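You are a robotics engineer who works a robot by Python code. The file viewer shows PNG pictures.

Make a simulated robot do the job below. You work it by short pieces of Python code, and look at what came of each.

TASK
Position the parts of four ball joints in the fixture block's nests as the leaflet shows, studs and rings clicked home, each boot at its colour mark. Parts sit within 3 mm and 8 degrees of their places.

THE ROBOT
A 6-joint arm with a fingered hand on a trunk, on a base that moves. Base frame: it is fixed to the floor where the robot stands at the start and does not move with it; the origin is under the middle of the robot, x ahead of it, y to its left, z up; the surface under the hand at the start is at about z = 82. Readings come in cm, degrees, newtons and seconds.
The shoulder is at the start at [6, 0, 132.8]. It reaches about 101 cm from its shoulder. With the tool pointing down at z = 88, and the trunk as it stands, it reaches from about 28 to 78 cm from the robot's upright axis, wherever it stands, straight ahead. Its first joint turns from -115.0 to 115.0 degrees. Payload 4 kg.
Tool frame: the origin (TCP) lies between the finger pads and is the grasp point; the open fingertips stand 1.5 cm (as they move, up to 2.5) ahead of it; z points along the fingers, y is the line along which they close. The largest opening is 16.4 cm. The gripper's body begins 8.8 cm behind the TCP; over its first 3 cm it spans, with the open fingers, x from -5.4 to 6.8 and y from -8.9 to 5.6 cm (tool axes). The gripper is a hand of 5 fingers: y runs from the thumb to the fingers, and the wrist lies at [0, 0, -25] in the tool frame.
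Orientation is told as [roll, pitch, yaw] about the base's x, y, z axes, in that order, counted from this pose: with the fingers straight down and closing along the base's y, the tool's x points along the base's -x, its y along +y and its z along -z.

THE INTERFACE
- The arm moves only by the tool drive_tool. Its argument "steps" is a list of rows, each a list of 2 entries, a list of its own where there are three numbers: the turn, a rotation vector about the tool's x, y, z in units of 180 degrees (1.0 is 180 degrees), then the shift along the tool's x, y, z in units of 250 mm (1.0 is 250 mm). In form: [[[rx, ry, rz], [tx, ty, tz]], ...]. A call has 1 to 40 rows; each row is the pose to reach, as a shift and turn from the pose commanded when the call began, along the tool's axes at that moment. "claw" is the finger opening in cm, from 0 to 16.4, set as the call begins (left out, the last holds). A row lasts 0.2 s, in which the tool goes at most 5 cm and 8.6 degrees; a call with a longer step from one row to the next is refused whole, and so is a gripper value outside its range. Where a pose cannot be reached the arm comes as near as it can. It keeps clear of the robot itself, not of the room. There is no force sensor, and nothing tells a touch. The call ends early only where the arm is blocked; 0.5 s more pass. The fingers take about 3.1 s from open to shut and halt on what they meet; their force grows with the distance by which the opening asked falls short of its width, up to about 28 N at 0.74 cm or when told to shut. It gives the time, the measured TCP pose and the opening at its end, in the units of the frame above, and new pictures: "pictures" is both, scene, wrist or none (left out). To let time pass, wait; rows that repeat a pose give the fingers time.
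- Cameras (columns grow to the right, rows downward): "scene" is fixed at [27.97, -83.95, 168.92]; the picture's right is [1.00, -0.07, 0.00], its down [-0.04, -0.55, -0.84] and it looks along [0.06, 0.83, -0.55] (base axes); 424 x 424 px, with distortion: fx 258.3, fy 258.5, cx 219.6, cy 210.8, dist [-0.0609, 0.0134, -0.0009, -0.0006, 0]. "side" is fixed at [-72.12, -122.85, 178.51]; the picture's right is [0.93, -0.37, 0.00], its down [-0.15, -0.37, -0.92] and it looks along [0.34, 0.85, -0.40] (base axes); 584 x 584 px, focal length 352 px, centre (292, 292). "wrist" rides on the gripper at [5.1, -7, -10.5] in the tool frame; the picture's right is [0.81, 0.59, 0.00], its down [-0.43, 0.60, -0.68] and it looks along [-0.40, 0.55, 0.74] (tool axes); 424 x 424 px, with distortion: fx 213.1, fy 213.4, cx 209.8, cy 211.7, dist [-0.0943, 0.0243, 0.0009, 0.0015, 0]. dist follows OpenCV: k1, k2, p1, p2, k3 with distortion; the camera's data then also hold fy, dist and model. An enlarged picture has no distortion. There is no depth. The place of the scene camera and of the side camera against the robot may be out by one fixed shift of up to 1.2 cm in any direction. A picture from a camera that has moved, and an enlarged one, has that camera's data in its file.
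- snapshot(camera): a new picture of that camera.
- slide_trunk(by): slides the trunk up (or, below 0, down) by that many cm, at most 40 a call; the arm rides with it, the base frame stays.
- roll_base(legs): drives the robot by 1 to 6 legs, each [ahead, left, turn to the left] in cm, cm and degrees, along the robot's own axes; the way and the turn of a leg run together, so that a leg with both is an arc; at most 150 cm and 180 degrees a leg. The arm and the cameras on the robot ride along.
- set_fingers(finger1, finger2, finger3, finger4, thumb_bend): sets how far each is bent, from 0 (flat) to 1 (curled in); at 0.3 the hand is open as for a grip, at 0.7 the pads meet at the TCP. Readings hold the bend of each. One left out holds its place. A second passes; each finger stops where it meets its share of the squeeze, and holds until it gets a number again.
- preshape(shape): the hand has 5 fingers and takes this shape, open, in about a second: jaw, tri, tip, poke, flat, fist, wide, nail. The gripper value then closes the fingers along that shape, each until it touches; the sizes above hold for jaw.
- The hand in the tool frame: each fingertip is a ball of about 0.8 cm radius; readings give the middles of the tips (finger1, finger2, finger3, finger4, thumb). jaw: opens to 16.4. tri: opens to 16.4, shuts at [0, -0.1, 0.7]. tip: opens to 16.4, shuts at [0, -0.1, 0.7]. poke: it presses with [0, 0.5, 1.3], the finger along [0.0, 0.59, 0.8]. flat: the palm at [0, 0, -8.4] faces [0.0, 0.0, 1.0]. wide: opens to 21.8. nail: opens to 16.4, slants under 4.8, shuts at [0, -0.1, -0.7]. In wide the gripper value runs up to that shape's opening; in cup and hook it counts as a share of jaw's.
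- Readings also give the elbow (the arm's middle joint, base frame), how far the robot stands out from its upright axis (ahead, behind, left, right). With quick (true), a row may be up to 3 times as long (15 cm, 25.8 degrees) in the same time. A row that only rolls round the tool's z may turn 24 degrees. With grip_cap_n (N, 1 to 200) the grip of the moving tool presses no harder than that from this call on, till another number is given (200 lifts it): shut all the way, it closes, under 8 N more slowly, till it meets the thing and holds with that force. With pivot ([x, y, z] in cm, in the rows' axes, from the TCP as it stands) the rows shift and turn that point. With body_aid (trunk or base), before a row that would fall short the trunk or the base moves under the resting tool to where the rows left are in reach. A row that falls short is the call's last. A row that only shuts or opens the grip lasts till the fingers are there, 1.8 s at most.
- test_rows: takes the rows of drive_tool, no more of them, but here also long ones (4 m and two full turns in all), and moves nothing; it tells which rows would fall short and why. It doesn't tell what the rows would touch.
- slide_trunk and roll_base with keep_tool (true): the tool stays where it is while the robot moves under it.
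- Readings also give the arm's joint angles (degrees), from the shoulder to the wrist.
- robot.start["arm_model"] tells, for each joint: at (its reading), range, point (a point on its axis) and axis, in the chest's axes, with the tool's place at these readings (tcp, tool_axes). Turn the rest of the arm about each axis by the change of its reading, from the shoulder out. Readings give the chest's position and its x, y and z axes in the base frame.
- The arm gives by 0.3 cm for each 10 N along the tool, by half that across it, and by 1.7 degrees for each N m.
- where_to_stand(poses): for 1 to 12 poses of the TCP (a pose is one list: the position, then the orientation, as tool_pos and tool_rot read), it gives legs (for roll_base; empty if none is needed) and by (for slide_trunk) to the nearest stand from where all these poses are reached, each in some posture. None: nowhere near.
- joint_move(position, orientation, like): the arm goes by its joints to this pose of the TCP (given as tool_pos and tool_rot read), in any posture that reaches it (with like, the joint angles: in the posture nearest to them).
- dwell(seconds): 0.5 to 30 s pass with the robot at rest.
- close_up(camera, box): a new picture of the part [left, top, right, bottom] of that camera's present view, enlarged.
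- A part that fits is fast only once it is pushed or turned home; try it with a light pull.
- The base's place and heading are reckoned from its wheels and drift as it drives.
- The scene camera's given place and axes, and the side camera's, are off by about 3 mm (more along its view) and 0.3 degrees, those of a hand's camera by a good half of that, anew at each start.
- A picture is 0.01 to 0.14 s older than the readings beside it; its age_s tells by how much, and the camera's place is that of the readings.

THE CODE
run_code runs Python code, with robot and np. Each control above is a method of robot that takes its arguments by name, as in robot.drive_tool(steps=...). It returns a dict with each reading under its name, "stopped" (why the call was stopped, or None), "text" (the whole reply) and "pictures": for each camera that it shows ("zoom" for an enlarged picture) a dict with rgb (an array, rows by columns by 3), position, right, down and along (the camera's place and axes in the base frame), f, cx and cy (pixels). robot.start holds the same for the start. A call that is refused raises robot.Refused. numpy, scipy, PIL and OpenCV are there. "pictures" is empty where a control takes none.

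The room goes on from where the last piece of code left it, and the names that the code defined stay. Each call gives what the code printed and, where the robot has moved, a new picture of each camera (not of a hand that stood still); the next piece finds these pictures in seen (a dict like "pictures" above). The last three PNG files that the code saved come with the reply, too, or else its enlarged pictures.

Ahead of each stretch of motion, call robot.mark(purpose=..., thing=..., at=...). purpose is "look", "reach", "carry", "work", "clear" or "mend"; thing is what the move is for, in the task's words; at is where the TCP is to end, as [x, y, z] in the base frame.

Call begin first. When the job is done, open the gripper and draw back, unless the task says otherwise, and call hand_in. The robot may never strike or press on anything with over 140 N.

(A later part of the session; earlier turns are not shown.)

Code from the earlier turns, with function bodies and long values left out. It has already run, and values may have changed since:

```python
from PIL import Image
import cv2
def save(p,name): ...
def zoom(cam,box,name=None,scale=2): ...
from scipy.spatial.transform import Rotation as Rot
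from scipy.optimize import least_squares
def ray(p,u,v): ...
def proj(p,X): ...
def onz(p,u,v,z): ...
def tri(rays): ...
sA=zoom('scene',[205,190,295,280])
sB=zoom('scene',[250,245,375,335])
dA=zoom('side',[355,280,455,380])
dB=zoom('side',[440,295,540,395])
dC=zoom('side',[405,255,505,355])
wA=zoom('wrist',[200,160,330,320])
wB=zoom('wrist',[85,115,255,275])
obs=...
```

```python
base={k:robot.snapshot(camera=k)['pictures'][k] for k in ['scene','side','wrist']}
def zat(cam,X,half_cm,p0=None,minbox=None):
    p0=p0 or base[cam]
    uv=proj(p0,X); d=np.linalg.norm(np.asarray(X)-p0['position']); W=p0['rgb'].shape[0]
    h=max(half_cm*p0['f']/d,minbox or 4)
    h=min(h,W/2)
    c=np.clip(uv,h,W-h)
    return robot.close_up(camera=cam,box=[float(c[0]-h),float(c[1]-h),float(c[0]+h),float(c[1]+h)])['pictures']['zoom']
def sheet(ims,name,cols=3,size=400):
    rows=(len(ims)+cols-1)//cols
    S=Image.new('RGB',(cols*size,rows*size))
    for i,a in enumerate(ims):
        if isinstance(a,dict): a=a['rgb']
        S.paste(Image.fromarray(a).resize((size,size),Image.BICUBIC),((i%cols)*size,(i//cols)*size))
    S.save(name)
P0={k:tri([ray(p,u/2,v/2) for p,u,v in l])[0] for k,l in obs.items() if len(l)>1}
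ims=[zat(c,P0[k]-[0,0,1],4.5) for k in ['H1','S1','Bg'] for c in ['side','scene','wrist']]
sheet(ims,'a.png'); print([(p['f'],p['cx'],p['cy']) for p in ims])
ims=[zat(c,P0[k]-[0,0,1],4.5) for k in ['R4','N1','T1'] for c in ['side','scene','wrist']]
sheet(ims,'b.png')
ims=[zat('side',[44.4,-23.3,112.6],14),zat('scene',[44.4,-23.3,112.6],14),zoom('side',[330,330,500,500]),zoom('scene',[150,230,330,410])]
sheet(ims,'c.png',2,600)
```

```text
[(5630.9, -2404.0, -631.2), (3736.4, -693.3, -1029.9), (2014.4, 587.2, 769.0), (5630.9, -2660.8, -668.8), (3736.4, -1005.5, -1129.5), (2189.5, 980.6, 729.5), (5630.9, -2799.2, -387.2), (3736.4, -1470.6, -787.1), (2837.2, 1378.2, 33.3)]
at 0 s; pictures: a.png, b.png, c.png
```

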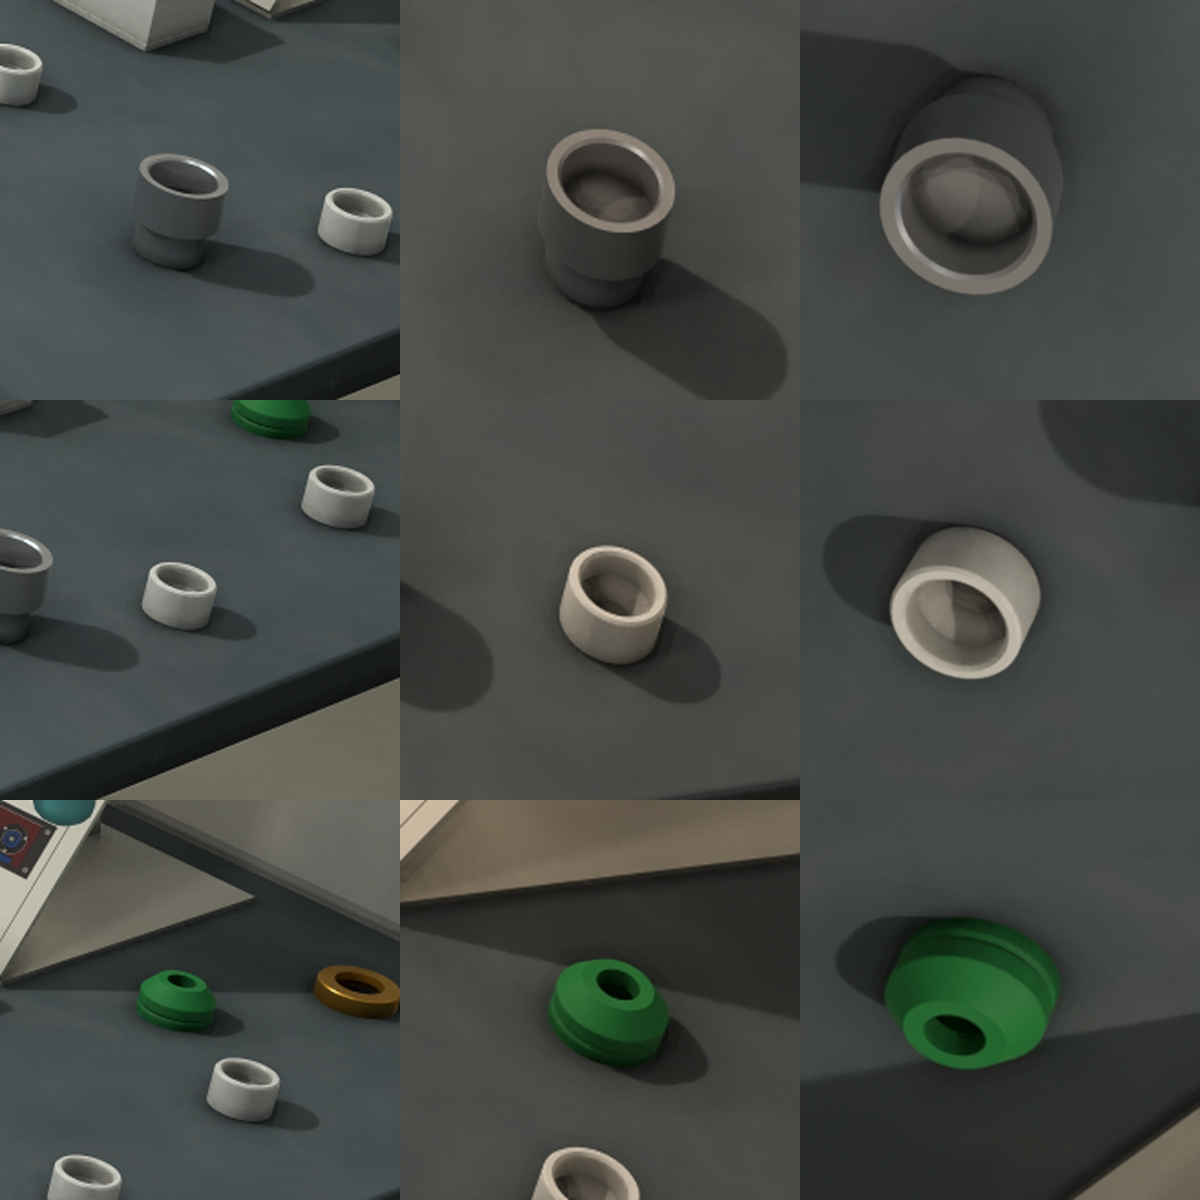

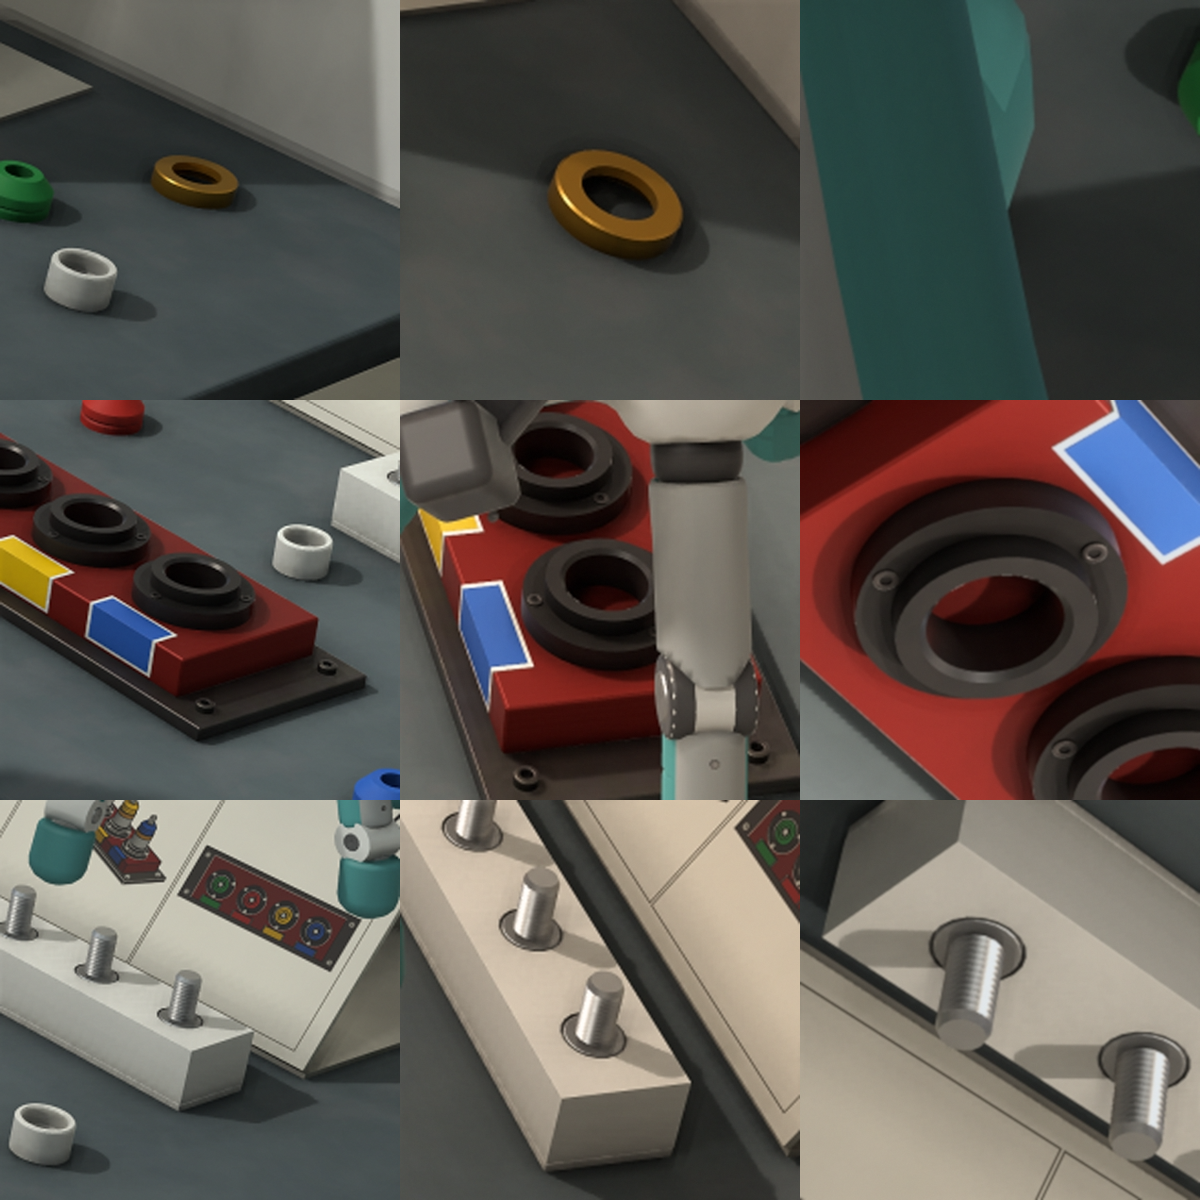

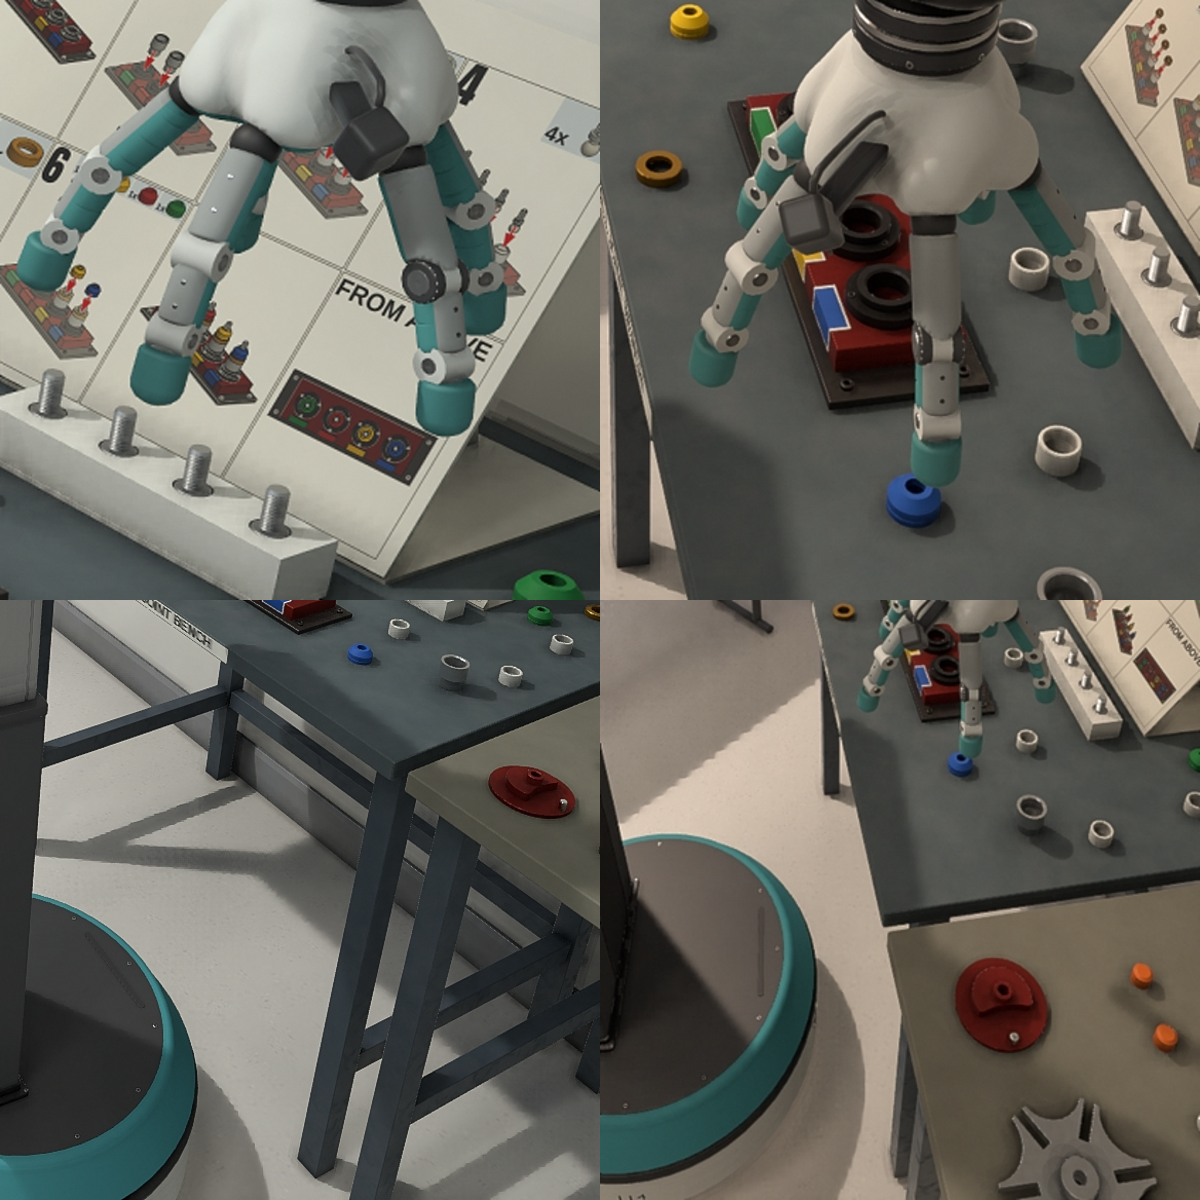

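```python
from scipy import ndimage as ndi
from PIL import ImageDraw
def circ(X,r,n=90,a=None):
    a=np.linspace(0,2*np.pi,n,endpoint=False) if a is None else a
    return np.asarray(X,float)+r*np.stack([np.cos(a),np.sin(a),0*a],-1)
def prep(p,s=1.0):
    key='_g%g'%s
    if key not in p:
        im=np.sqrt(p['rgb'].astype(float)+4)*8
        p[key]=(np.stack([ndi.gaussian_filter(im[...,c],s,order=(0,1)) for c in range(3)],-1),np.stack([ndi.gaussian_filter(im[...,c],s,order=(1,0)) for c in range(3)],-1))
    return p[key]
def samp(G,uv):
    return np.stack([ndi.map_coordinates(G[...,c],[uv[...,1],uv[...,0]],order=1,mode='constant') for c in range(3)],-1)
OFF=0.0
def edgeval(p,uv,nr,pol,s=1.0):
    gx,gy=prep(p,s); g=samp(gx,uv-OFF)*nr[...,0:1]+samp(gy,uv-OFF)*nr[...,1:2]
    if pol==0: return np.linalg.norm(g,axis=-1)
    return np.maximum(pol*g.sum(-1)/1.732,0)
def cpts(p,X,r,a):
    uv=proj(p,circ(X,r,a=a)); t=proj(p,circ(X,r,a=a+1e-3))-uv
    nr=np.stack([t[:,1],-t[:,0]],-1); nr/=np.linalg.norm(nr,axis=1)[:,None]
    sg=np.sign(((uv-proj(p,X))*nr).sum(1)); return uv,nr*sg[:,None]
def fitc(p,X0,r0,pol=0,rng=0.3,fixr=False,a=None,dr=0.12,extra=None):
    """fit a level circle at the height of X0; pol -1: darker outside"""
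    X0=np.array(X0,float); a=np.linspace(0,2*np.pi,90,endpoint=False) if a is None else a
    pxcm=p['f']/((X0-p['position'])@p['along'])
    step=max(1.5/pxcm,rng/12); s=max(1.0,round(step*pxcm/1.5))
    g=np.arange(-rng,rng+1e-9,step); best=(-1,)
    cs=[(0,0,pol)]+(extra or [])
    for r in ([r0] if fixr else np.arange(r0-dr,r0+dr+1e-9,step*0.7)):
        D=np.array([[dx,dy,0] for dx in g for dy in g]); sc=0
        for (er,ez,ep) in cs:
            uv,nr=cpts(p,X0+[0,0,ez],r+er,a)
            U=proj(p,circ(X0+[0,0,ez],r+er,a=a)[None]+D[:,None])
            sc=sc+np.sqrt(edgeval(p,U,np.broadcast_to(nr,U.shape),ep,s)).mean(1)
        i=sc.argmax()
        if sc[i]>best[0]: best=(sc[i],X0+D[i],r)
    X,r=best[1],best[2]
    for w in [max(3,step*pxcm*1.2),2.5]:
        uv,nr=cpts(p,X,r,a); t=np.arange(-w,w+.01,.25)
        U=uv[:,None]+t[None,:,None]*nr[:,None]; E=edgeval(p,U,np.broadcast_to(nr[:,None],U.shape),pol)
        j=E.argmax(1); m=E.max(1); ok=(j>0)&(j<len(t)-1)&(m>max(0.6,0.12*np.percentile(m,75)))
        pts=U[np.arange(len(a)),j][ok]
        if ok.sum()<8: return dict(X=X,r=r,n=int(ok.sum()),rms=9,pts=pts)
        def res(q):
            u,n_=cpts(p,[q[0],q[1],X0[2]],r0 if fixr else q[2],a[ok]); return ((pts-u)*n_).sum(1)
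        o=least_squares(res,[X[0],X[1]]+([] if fixr else [r]),loss='cauchy',f_scale=0.5)
        X=np.array([o.x[0],o.x[1],X0[2]]); r=r0 if fixr else o.x[2]
    return dict(X=X,r=r,n=int((abs(o.fun)<1).sum()),rms=float(np.median(abs(o.fun))),pts=pts)
def over(p,cs,pts=None,size=400,crop=None):
    W=p['rgb'].shape[0]; x0=y0=0; w=W
    if crop is not None:
        c=proj(p,crop[0]); w=2*crop[1]*p['f']/((np.asarray(crop[0])-p['position'])@p['along']); x0,y0=c[0]-w/2,c[1]-w/2
    k=size/w
    M=np.array([[k,0,-x0*k],[0,k,-y0*k]]); im=cv2.warpAffine(p['rgb'],M,(size,size),flags=cv2.INTER_CUBIC)
    im=np.ascontiguousarray((255*(im/255.)**0.8).astype(np.uint8))
    for X,r in cs:
        for u in (proj(p,circ(X,r,48))-OFF-[x0,y0])*k: cv2.circle(im,(int(u[0]*16),int(u[1]*16)),14,(255,0,255),-1,cv2.LINE_AA,4)
    if pts is not None:
        for u in (np.asarray(pts)-OFF-[x0,y0])*k: cv2.circle(im,(int(u[0]*16),int(u[1]*16)),30,(0,255,0),-1,cv2.LINE_AA,4)
    return im
camof={id(sA):'scene',id(sB):'scene',id(dA):'side',id(dB):'side',id(dC):'side',id(wA):'wrist',id(wB):'wrist'}
obs['R3']=[(wA,524,709)]; P0['R3']=onz(wA,262,354.5,81); P0['By']=onz(sA,107.5,98.5,82); P0['N4']=onz(dA,191,168.5,84.8)
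spec={'H':(1.9,-1),'S':(1.5,-1),'R':(1.15,1),'B':(0.62,1),'N':(2.25,-1),'T':(0.52,0)}
F={}; ims=[]
for k,l in obs.items():
    if k[0] not in spec: continue
    done=set()
    for p,u,v in l:
        c=camof[id(p)]
        if c in done: continue
        done.add(c)
        X=onz(p,u/2,v/2,P0[k][2]); z=zat(c,X,3.2)
        r0,pol=spec[k[0]]
        f=fitc(z,X,r0,pol if c!='side' or pol>0 else 0,rng=0.3); f['p']=z; F[k,c]=f
        print(k,c,f['X'],round(f['r'],3),f['n'],round(f['rms'],2))
        im=over(z,[(f['X'],f['r'])],size=200,crop=(X,3)); cv2.putText(im,k+c,(2,14),0,.5,(255,255,0)); ims.append(im)
sheet(ims[:30],'a.png',6,200); sheet(ims[30:],'b.png',6,200)
```

```text
H1 scene [ 57.48 -18.86  85.17] 1.823 90 0.22
H1 side [ 56.79 -18.05  85.17] 1.81 90 0.23
H1 wrist [ 57.75 -19.23  85.17] 1.848 90 0.23
H2 scene [69.4  40.31 83.59] 1.863 75 0.25
H2 side [69.85 41.26 83.59] 1.841 83 0.27
H2 wrist [69.71 41.14 83.59] 1.919 90 0.23
H3 scene [78.68 56.37 83.69] 1.863 88 0.23
H3 side [78.8  57.14 83.69] 1.84 76 0.25
H3 wrist [79.07 57.61 83.69] 1.913 90 0.23
H4 side [85.68 49.39 83.11] 1.851 50 0.21
H4 wrist [85.98 49.71 83.11] 1.955 39 0.18
S1 scene [ 65.87 -21.41  83.27] 1.365 73 0.25
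S1 side [ 64.83 -20.61  83.27] 1.391 52 0.48
S1 wrist [ 66.19 -21.6   83.27] 1.38 84 0.22
S2 scene [ 79.59 -17.99  83.32] 1.371 75 0.32
S2 side [ 78.37 -17.13  83.32] 1.338 55 0.67
S2 wrist [ 79.98 -18.06  83.32] 1.382 76 0.41
S3 scene [61.08 -5.04 82.45] 1.382 66 0.22
S3 side [60.82 -4.   82.45] 1.377 52 0.82
S3 wrist [61.33 -5.37 82.45] 1.404 82 0.24
S4 scene [64.   13.37 81.64] 1.352 67 0.5
S4 side [64.47 14.49 81.64] 1.346 61 0.29
S4 wrist [64.28 13.23 81.64] 1.445 73 0.48
R1 scene [37.74 27.18 81.11] 1.081 87 0.22
R1 side [37.98 28.08 81.11] 1.061 89 0.23
R2 side [67.22 47.93 80.84] 1.063 90 0.26
R2 wrist [67.15 47.78 80.84] 1.107 89 0.21
R4 scene [ 94.88 -11.24  80.46] 1.101 89 0.21
R4 side [95.28 -9.8  80.46] 1.077 89 0.21
Bb scene [50.96 -8.24 82.63] 0.63 73 0.23
Bb side [50.7  -7.35 82.63] 0.623 90 0.24
Bb wrist [51.03 -8.65 82.63] 0.65 90 0.13
Bg scene [ 83.97 -10.39  83.15] 0.63 90 0.01
Bg side [82.82 -9.59 83.15] 0.616 90 0.25
Bg wrist [ 84.45 -10.46  83.15] 0.642 90 0.23
Br side [66.56 32.4  81.48] 0.615 90 0.25
Br wrist [66.28 31.82 81.48] 0.654 90 0.22
By scene [42.15 47.63 82.  ] 0.628 90 0.22
N1 scene [52.13  7.91 84.89] 2.168 56 0.33
N1 side [52.23  8.83 84.89] 2.135 81 0.26
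N1 wrist [52.11  7.77 84.89] 2.205 72 0.2
N2 scene [51.6  15.48 84.51] 2.158 50 0.26
N2 side [52.09 16.49 84.51] 2.144 79 0.25
N2 wrist [51.54 15.52 84.51] 2.227 72 0.2
N3 side [50.99 23.08 84.84] 2.13 75 0.3
N3 wrist [50.74 22.42 84.84] 2.21 77 0.2
N4 side [50.39 30.23 84.8 ] 2.143 76 0.27
T1 scene [72.35 -1.8  86.14] 0.611 56 0.41
T1 side [72.36 -0.59 86.14] 0.497 79 0.27
T1 wrist [72.92 -1.99 86.14] 0.622 54 0.3
T2 scene [72.    3.47 85.96] 0.604 54 0.26
T2 side [72.18  4.72 85.96] 0.497 84 0.24
T2 wrist [72.77  3.57 85.96] 0.525 71 0.25
T3 scene [71.65  8.76 85.79] 0.611 60 0.31
T3 side [71.97 10.02 85.79] 0.493 78 0.23
T3 wrist [72.23  8.75 85.79] 0.637 47 0.31
T4 scene [71.45 14.4  85.55] 0.51 82 0.2
T4 side [71.89 15.46 85.55] 0.499 76 0.24
R3 wrist [64.5  60.33 81.  ] 1.07 36 0.44
at 0 s; pictures: a.png, b.png
```

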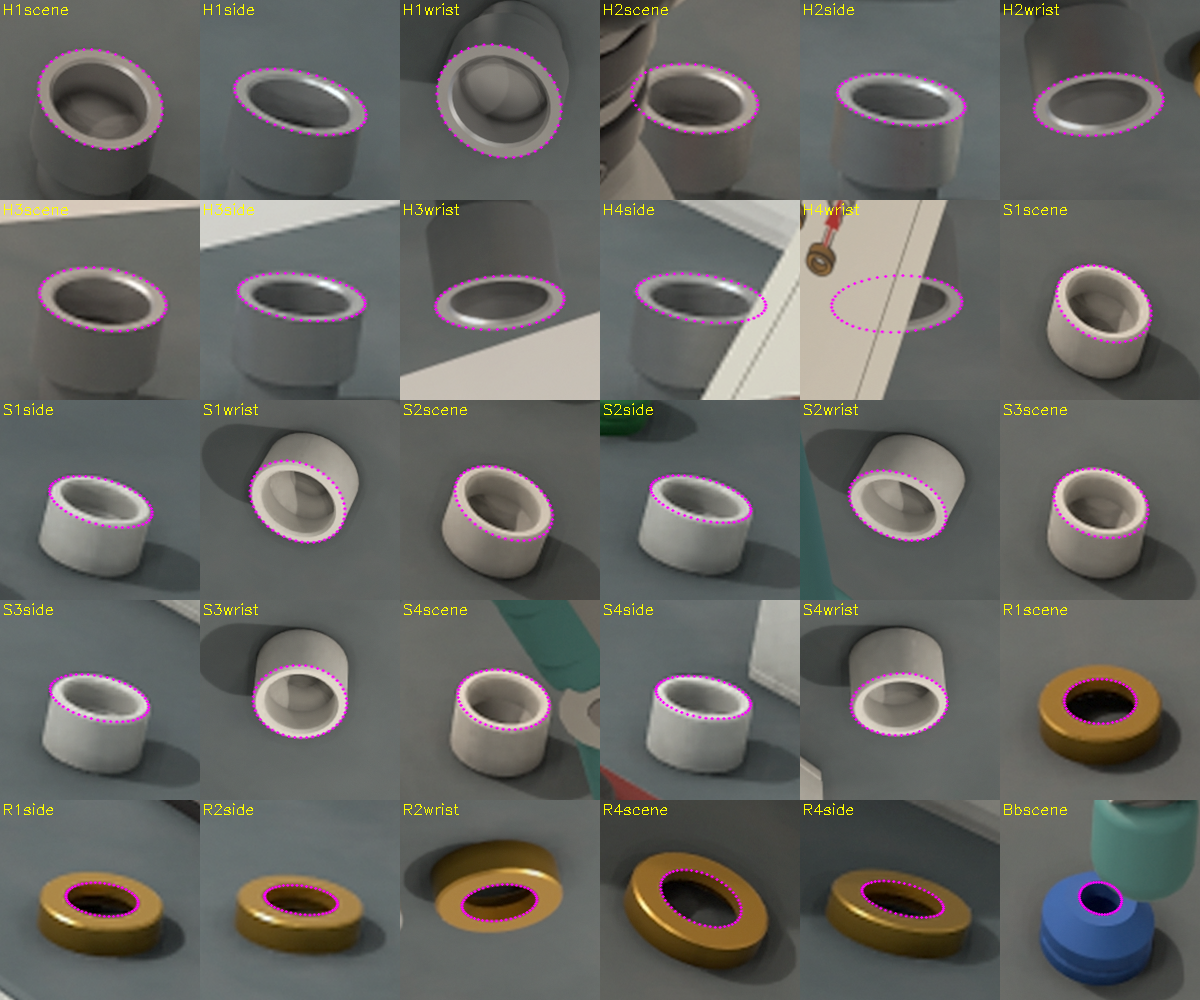

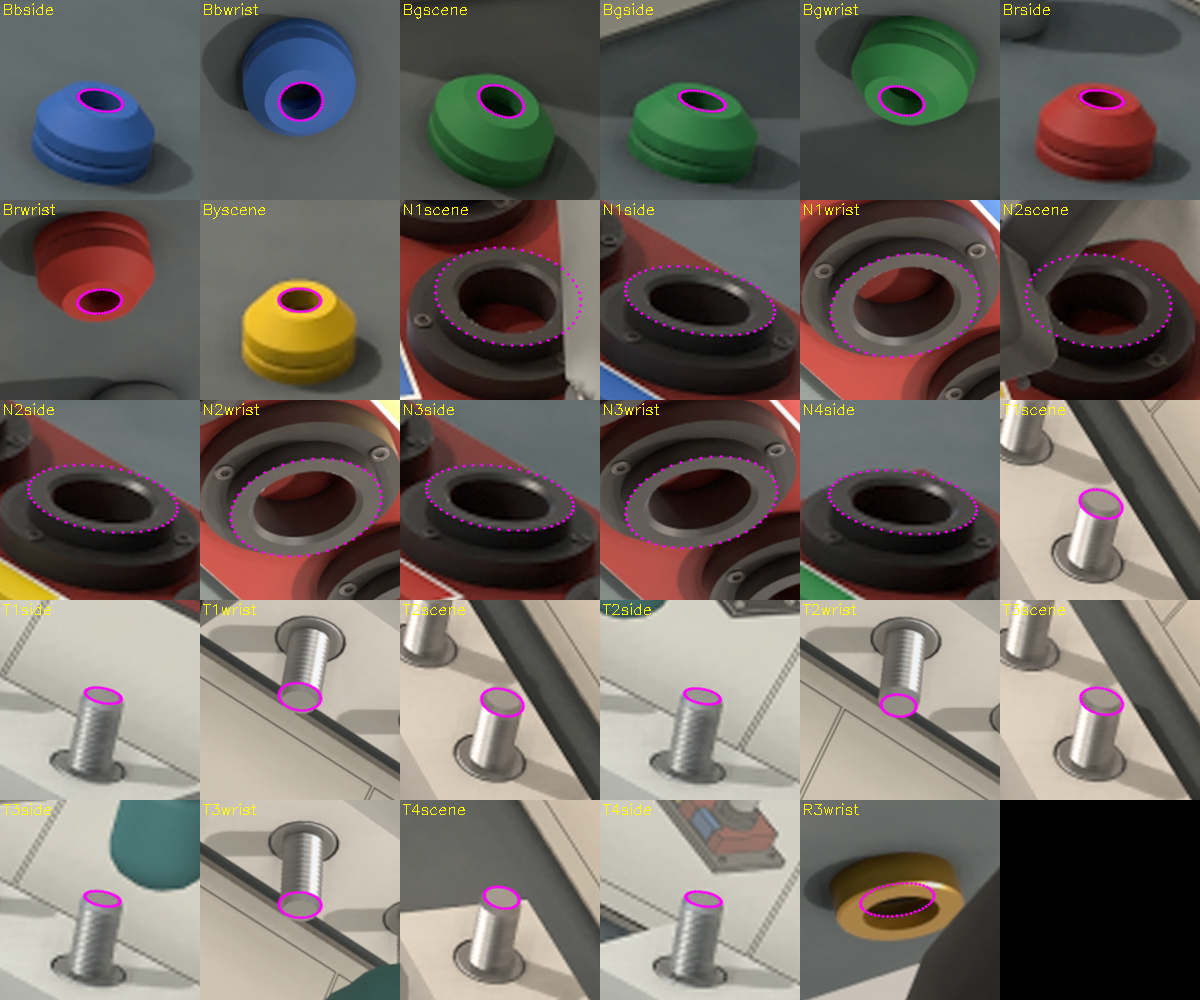

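```python
bad={('R3','wrist'),('H4','wrist')}
use={kc:f for kc,f in F.items() if kc not in bad and kc[0][0]!='T'}
names=sorted({k for k,c in use}); cls=sorted({k[0] for k in names}); cams=['scene','side','wrist']
def corr(p,dp,dw):
    R=Rot.from_rotvec(np.radians(dw)).as_matrix(); q=dict(p)
    q['position']=np.array(p['position'])+dp
    for a in ['right','down','along']: q[a]=R@np.array(p[a])
    return q
def unpack(x):
    sh=x[:3]; C={c:(x[3+6*i:6+6*i],x[6+6*i:9+6*i]) for i,c in enumerate(cams)}; j=21
    Z={c:x[j+i] for i,c in enumerate(cls)}; j+=len(cls); Rr={c:x[j+i] for i,c in enumerate(cls)}; j+=len(cls)
    P={k:np.array([x[j+2*i],x[j+2*i+1],Z[k[0]]]) for i,k in enumerate(names)}
    return sh,C,Z,Rr,P
def res(x):
    sh,C,Z,Rr,P=unpack(x); r=list(sh/0.6)
    for c in cams:
        s=0.55 if c=='wrist' else 1
        r+=list(C[c][0]/(0.3*s))+list(C[c][1]/(0.3*s))
    for (k,c),f in use.items():
        p=f['p']; q=corr(p,C[c][0]+(sh if c!='wrist' else 0),C[c][1])
        sg=2.0 if k[0]=='S' else 0.7
        r+=list((proj(q,P[k])-proj(p,f['X']))/sg)
        r.append((p['f']*Rr[k[0]]/((P[k]-q['position'])@q['along'])-p['f']*f['r']/((f['X']-p['position'])@p['along']))/sg)
    return np.array(r)
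x0=np.r_[np.zeros(21),[np.mean([P0[k][2] for k in names if k[0]==c]) for c in cls],[spec[c][0] for c in cls],np.concatenate([P0[k][:2] for k in names])]
o=least_squares(res,x0,loss='soft_l1'); sh,C,Z,Rr,P=unpack(o.x)
print(sh,C,Z,Rr); print(np.std(o.fun[21:]))
for k in names: print(k,P[k])
cov=np.linalg.inv(o.jac.T@o.jac); print(np.sqrt(np.diag(cov))[:36])
def cal(p,c): return corr(p,C[c][0]+(sh if c!='wrist' else 0),C[c][1])
for k in ['T1','T2','T3','T4']:
    print(k,*tri([ray(cal(F[k,c]['p'],c),*proj(F[k,c]['p'],F[k,c]['X'])) for c in cams if (k,c) in F]))
R0=np.diag([-1,1,-1.]); tips=np.array(robot.start['tool_pos'])+np.array(robot.start['fingertips'])@R0.T
ims=[]
for c in ['scene','side']:
    z=zat(c,[44.4,-23.3,112.6],12); q=cal(z,c); ims.append(over(q,[(t,0.8) for t in tips],proj(q,tips),600))
sheet(ims,'a.png',2,600)
```

```text
[ 0.56 -0.03  0.2 ] {'scene': (array([ 0.02,  0.17, -0.03]), array([-0.06,  0.14,  0.22])), 'side': (array([ 0.09, -0.18,  0.08]), array([-0.08, -0.15, -0.2 ])), 'wrist': (array([-0.03,  0.  , -0.01]), array([ 0.14, -0.  , -0.21]))} {'B': np.float64(84.1458021766453), 'H': np.float64(86.24798252959054), 'N': np.float64(86.82196726003646), 'R': np.float64(83.20638450637661), 'S': np.float64(84.09129211869868)} {'B': np.float64(0.6207597042833438), 'H': np.float64(1.7979774172110052), 'N': np.float64(2.1003967916729414), 'R': np.float64(1.05213907272227), 'S': np.float64(1.3522041751569216)}
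0.2465590921261863
Bb [50.65 -9.39 84.15]
Bg [ 83.39 -11.01  84.15]
Br [64.82 28.02 84.15]
By [41.67 44.5  84.15]
H1 [ 57.24 -19.51  86.25]
H2 [67.99 36.58 86.25]
H3 [76.95 52.26 86.25]
H4 [82.75 43.68 86.25]
N1 [51.6   5.96 86.82]
N2 [50.96 12.92 86.82]
N3 [50.34 19.88 86.82]
N4 [49.7  26.82 86.82]
R1 [37.46 24.67 83.21]
R2 [65.95 43.71 83.21]
R4 [ 92.85 -13.24  83.21]
S1 [ 65.64 -21.78  84.09]
S2 [ 79.22 -18.33  84.09]
S3 [60.52 -6.32 84.09]
S4 [62.98 10.77 84.09]
[0.4  0.38 0.31 0.27 0.27 0.23 0.11 0.09 0.17 0.3  0.32 0.24 0.07 0.06 0.16 0.17 0.16 0.16 0.08 0.09 0.17 0.23 0.22 0.22 0.23 0.23 0.01 0.01 0.01 0.01 0.01
 0.2  0.2  0.27 0.23 0.28]
T1 [71.37 -3.43 88.05] [0.06, 0.07, 0.06]
T2 [70.98  1.59 88.06] [0.09, 0.03, 0.07]
T3 [70.46  6.47 88.06] [0.05, 0.07, 0.05]
T4 [70.15 11.63 88.03] [0.01, 0.01]
at 0 s; pictures: a.png
```

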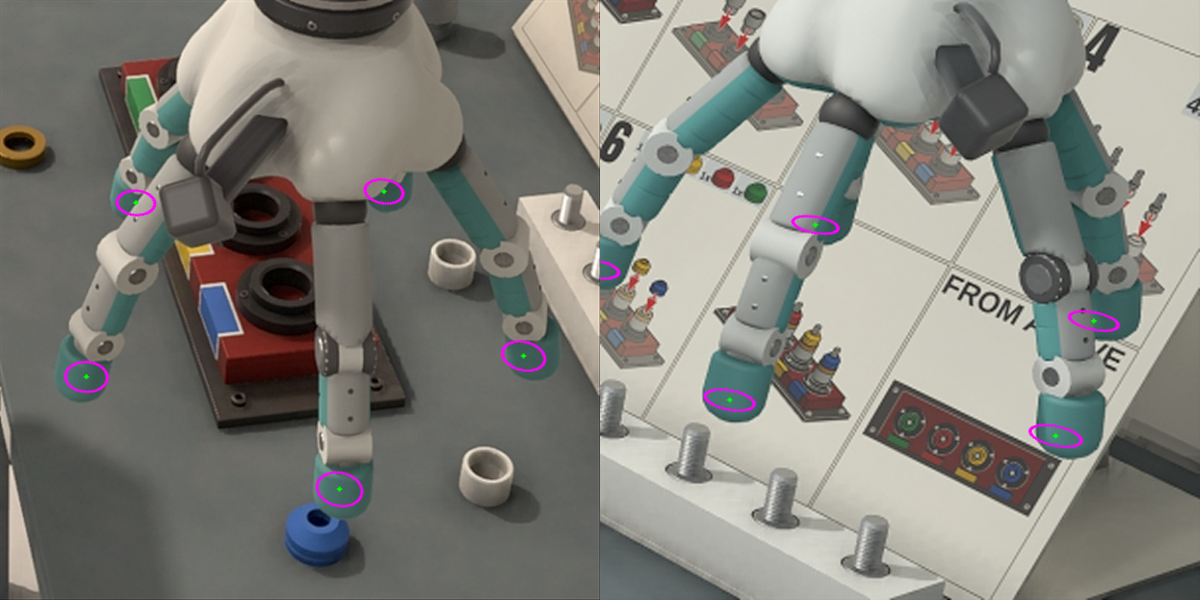

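```python
for k in ['T1','T2','T3','T4']:
    P[k]=tri([ray(cal(F[k,c]['p'],c),*proj(F[k,c]['p'],F[k,c]['X'])) for c in cams if (k,c) in F])[0]
P['R3']=onz(cal(F['R3','wrist']['p'],'wrist'),*(proj(F['R3','wrist']['p'],F['R3','wrist']['X'])+[0,20]),Z['R']); print(P['R3'])
def show(k,c,cs,h=3.0,dz=-1,size=400):
    q=cal(zat(c,P[k]+[0,0,dz],h*1.3),c)
    return over(q,[(P[k]+[0,0,z],r) for r,z in cs],size=size,crop=(P[k]+[0,0,dz],h))
mH=[(1.8,0),(1.5,0),(1.8,-2.2),(1.4,-4.0)]
mS=[(1.35,0),(1.05,0),(1.35,-1.85)]
mN=[(2.1,0),(1.55,0),(1.45,-1.8)]
mR=[(1.05,0),(1.85,-0.1),(1.85,-1.0)]
mB=[(0.62,0),(1.0,0),(1.65,-0.9),(1.65,-1.9)]
mT=[(0.5,0),(1.0,-2.4)]
sheet([show('H1',c,mH,3,-2) for c in cams]+[show('S1',c,mS,2.3) for c in cams]+[show('N1',c,mN,3) for c in cams],'a.png')
sheet([show('R1',c,mR,2.5,-.5) for c in cams[:2]]+[show('R2','wrist',mR,2.5,-.5)]+[show('Bg',c,mB,2.3) for c in cams]+[show('T1',c,mT,3) for c in cams],'b.png')
a=[zoom('side',[482,282,495,295]),zoom('scene',[344,218,360,234]),zoom('scene',[323,191,339,207]),zoom('side',[426,286,440,300]),zoom('scene',[304,228,324,250]),zoom('side',[444,300,458,318])]
sheet(a,'c.png')
```

```text
[64.06 57.17 83.21]
at 0 s; pictures: a.png, b.png, c.png
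```

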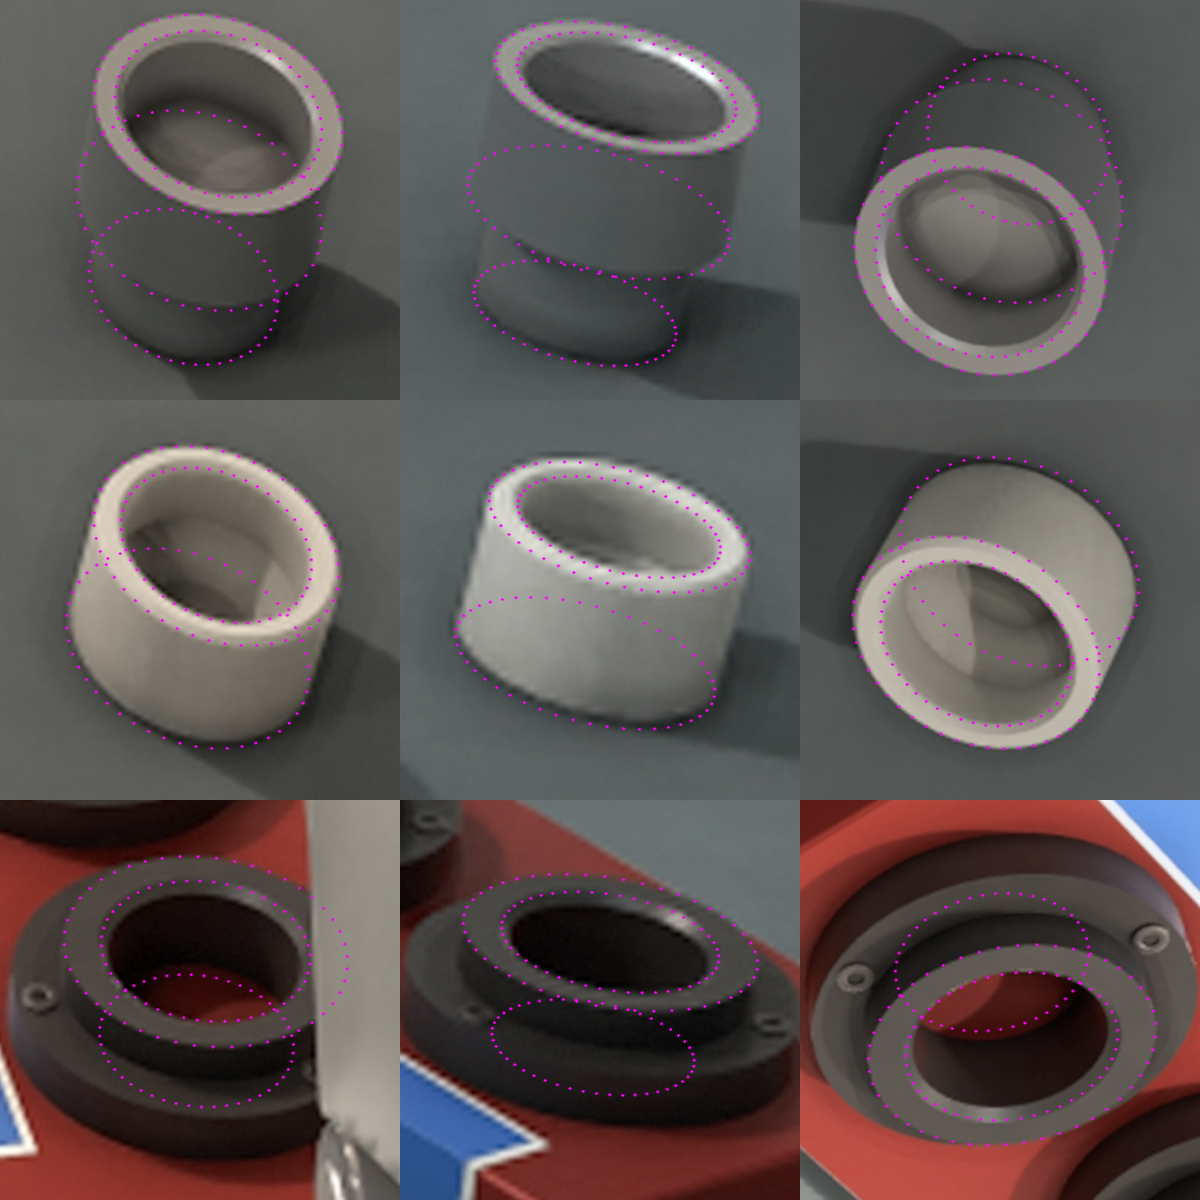

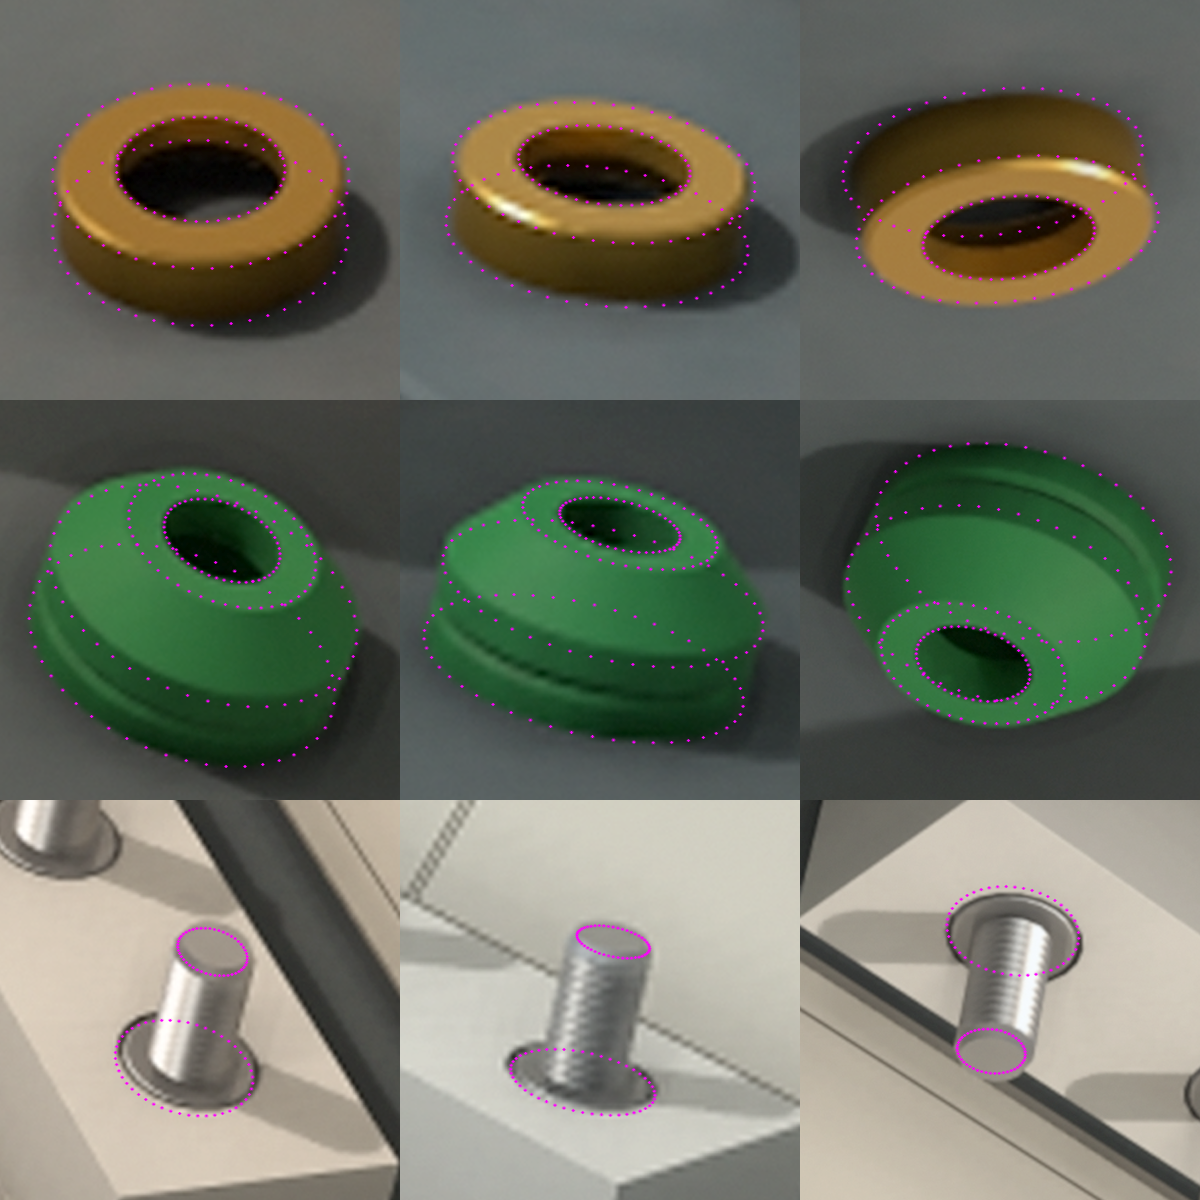

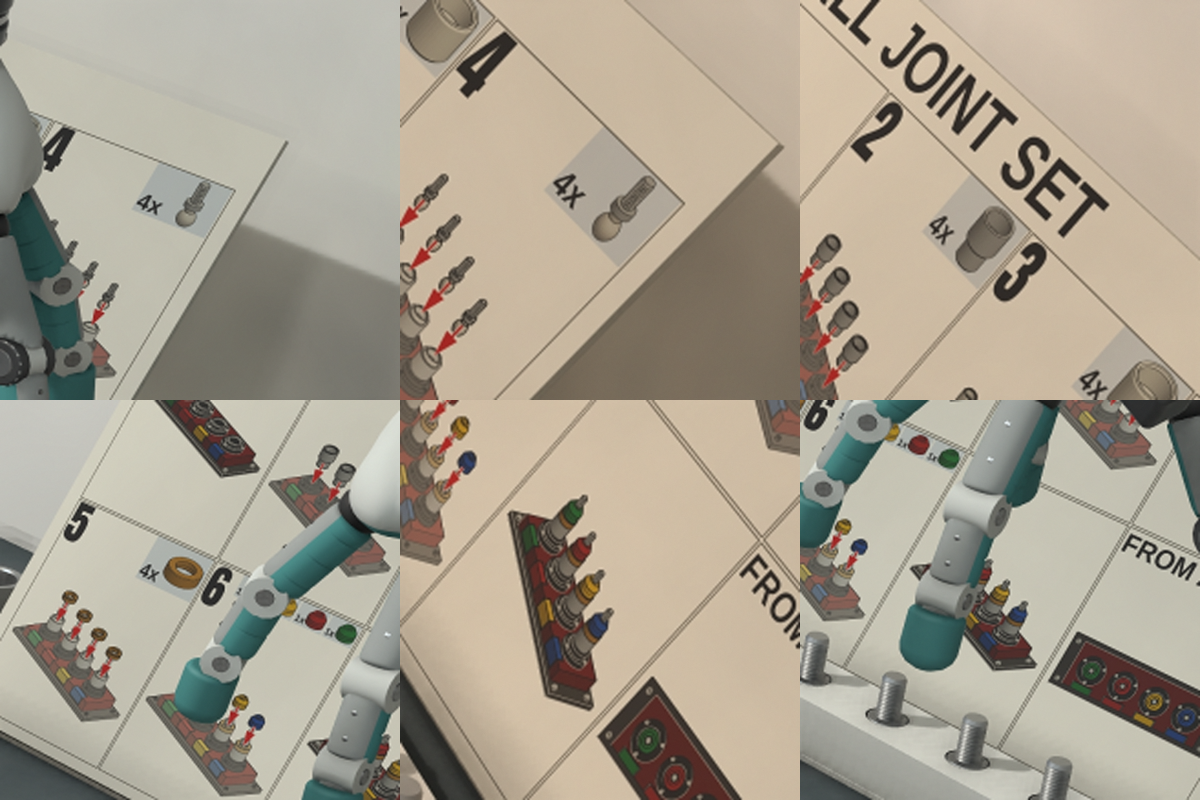

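```python
def T2(l): return tri([ray(cal(p,c),u/2,v/2) for p,c,u,v in l])
sL=zoom('scene',[280,175,370,275])
print('leaf BL',T2([(sA,'scene',745,275),(dC,'side',62,555),(wA,'wrist',282,640)]))
print('leaf BR',T2([(sB,'scene',445,293),(dC,'side',724,905),(wB,'wrist',340,575)]))
print('leaf TL',T2([(sL,'scene',177*2,11*2),(dC,'side',338,62)]))
print('leaf TR',T2([(sL,'scene',381*2,200*2),(dC,'side',1068,328)]))
print('table FR',onz(cal(dA,'side'),1015/2,1128/2,82.2),'FL',onz(cal(sA,'scene'),25/2,111/2,82.2),'BL',onz(cal(dA,'side'),587/2,34/2,82.2),'BR',onz(cal(dB,'side'),1043/2,543/2,82.2))
poses=[[*P[k][:2],z,0,0,-85] for k,z in [('H1',85),('H3',85),('H4',85),('R4',83.5),('R1',83.5),('R3',83.5),('N1',89),('N4',89),('N3',100),('By',84)]]
print(robot.where_to_stand(poses=poses)['text'])
print(robot.where_to_stand(poses=poses[:4]+poses[5:])['text'])
```

```text
leaf BL (array([73.82, 35.75, 82.78]), [0.13, 0.01, 0.14])
leaf BR (array([77.58, -5.83, 82.74]), [0.2, 0.06, 0.18])
leaf TL (array([ 89.23,  37.66, 108.35]), [0.07, 0.07])
leaf TR (array([ 92.63,  -4.48, 108.6 ]), [0.05, 0.05])
table FR [ 37.61 -30.14  82.2 ] FL [29.85 59.11 82.2 ] BL [93.05 64.85 82.2 ] BR [101.17 -24.13  82.2 ]
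legs: None
by: None
legs: None
by: None
at 0 s; pictures: scene, wrist, side, 131_zoom.png
```

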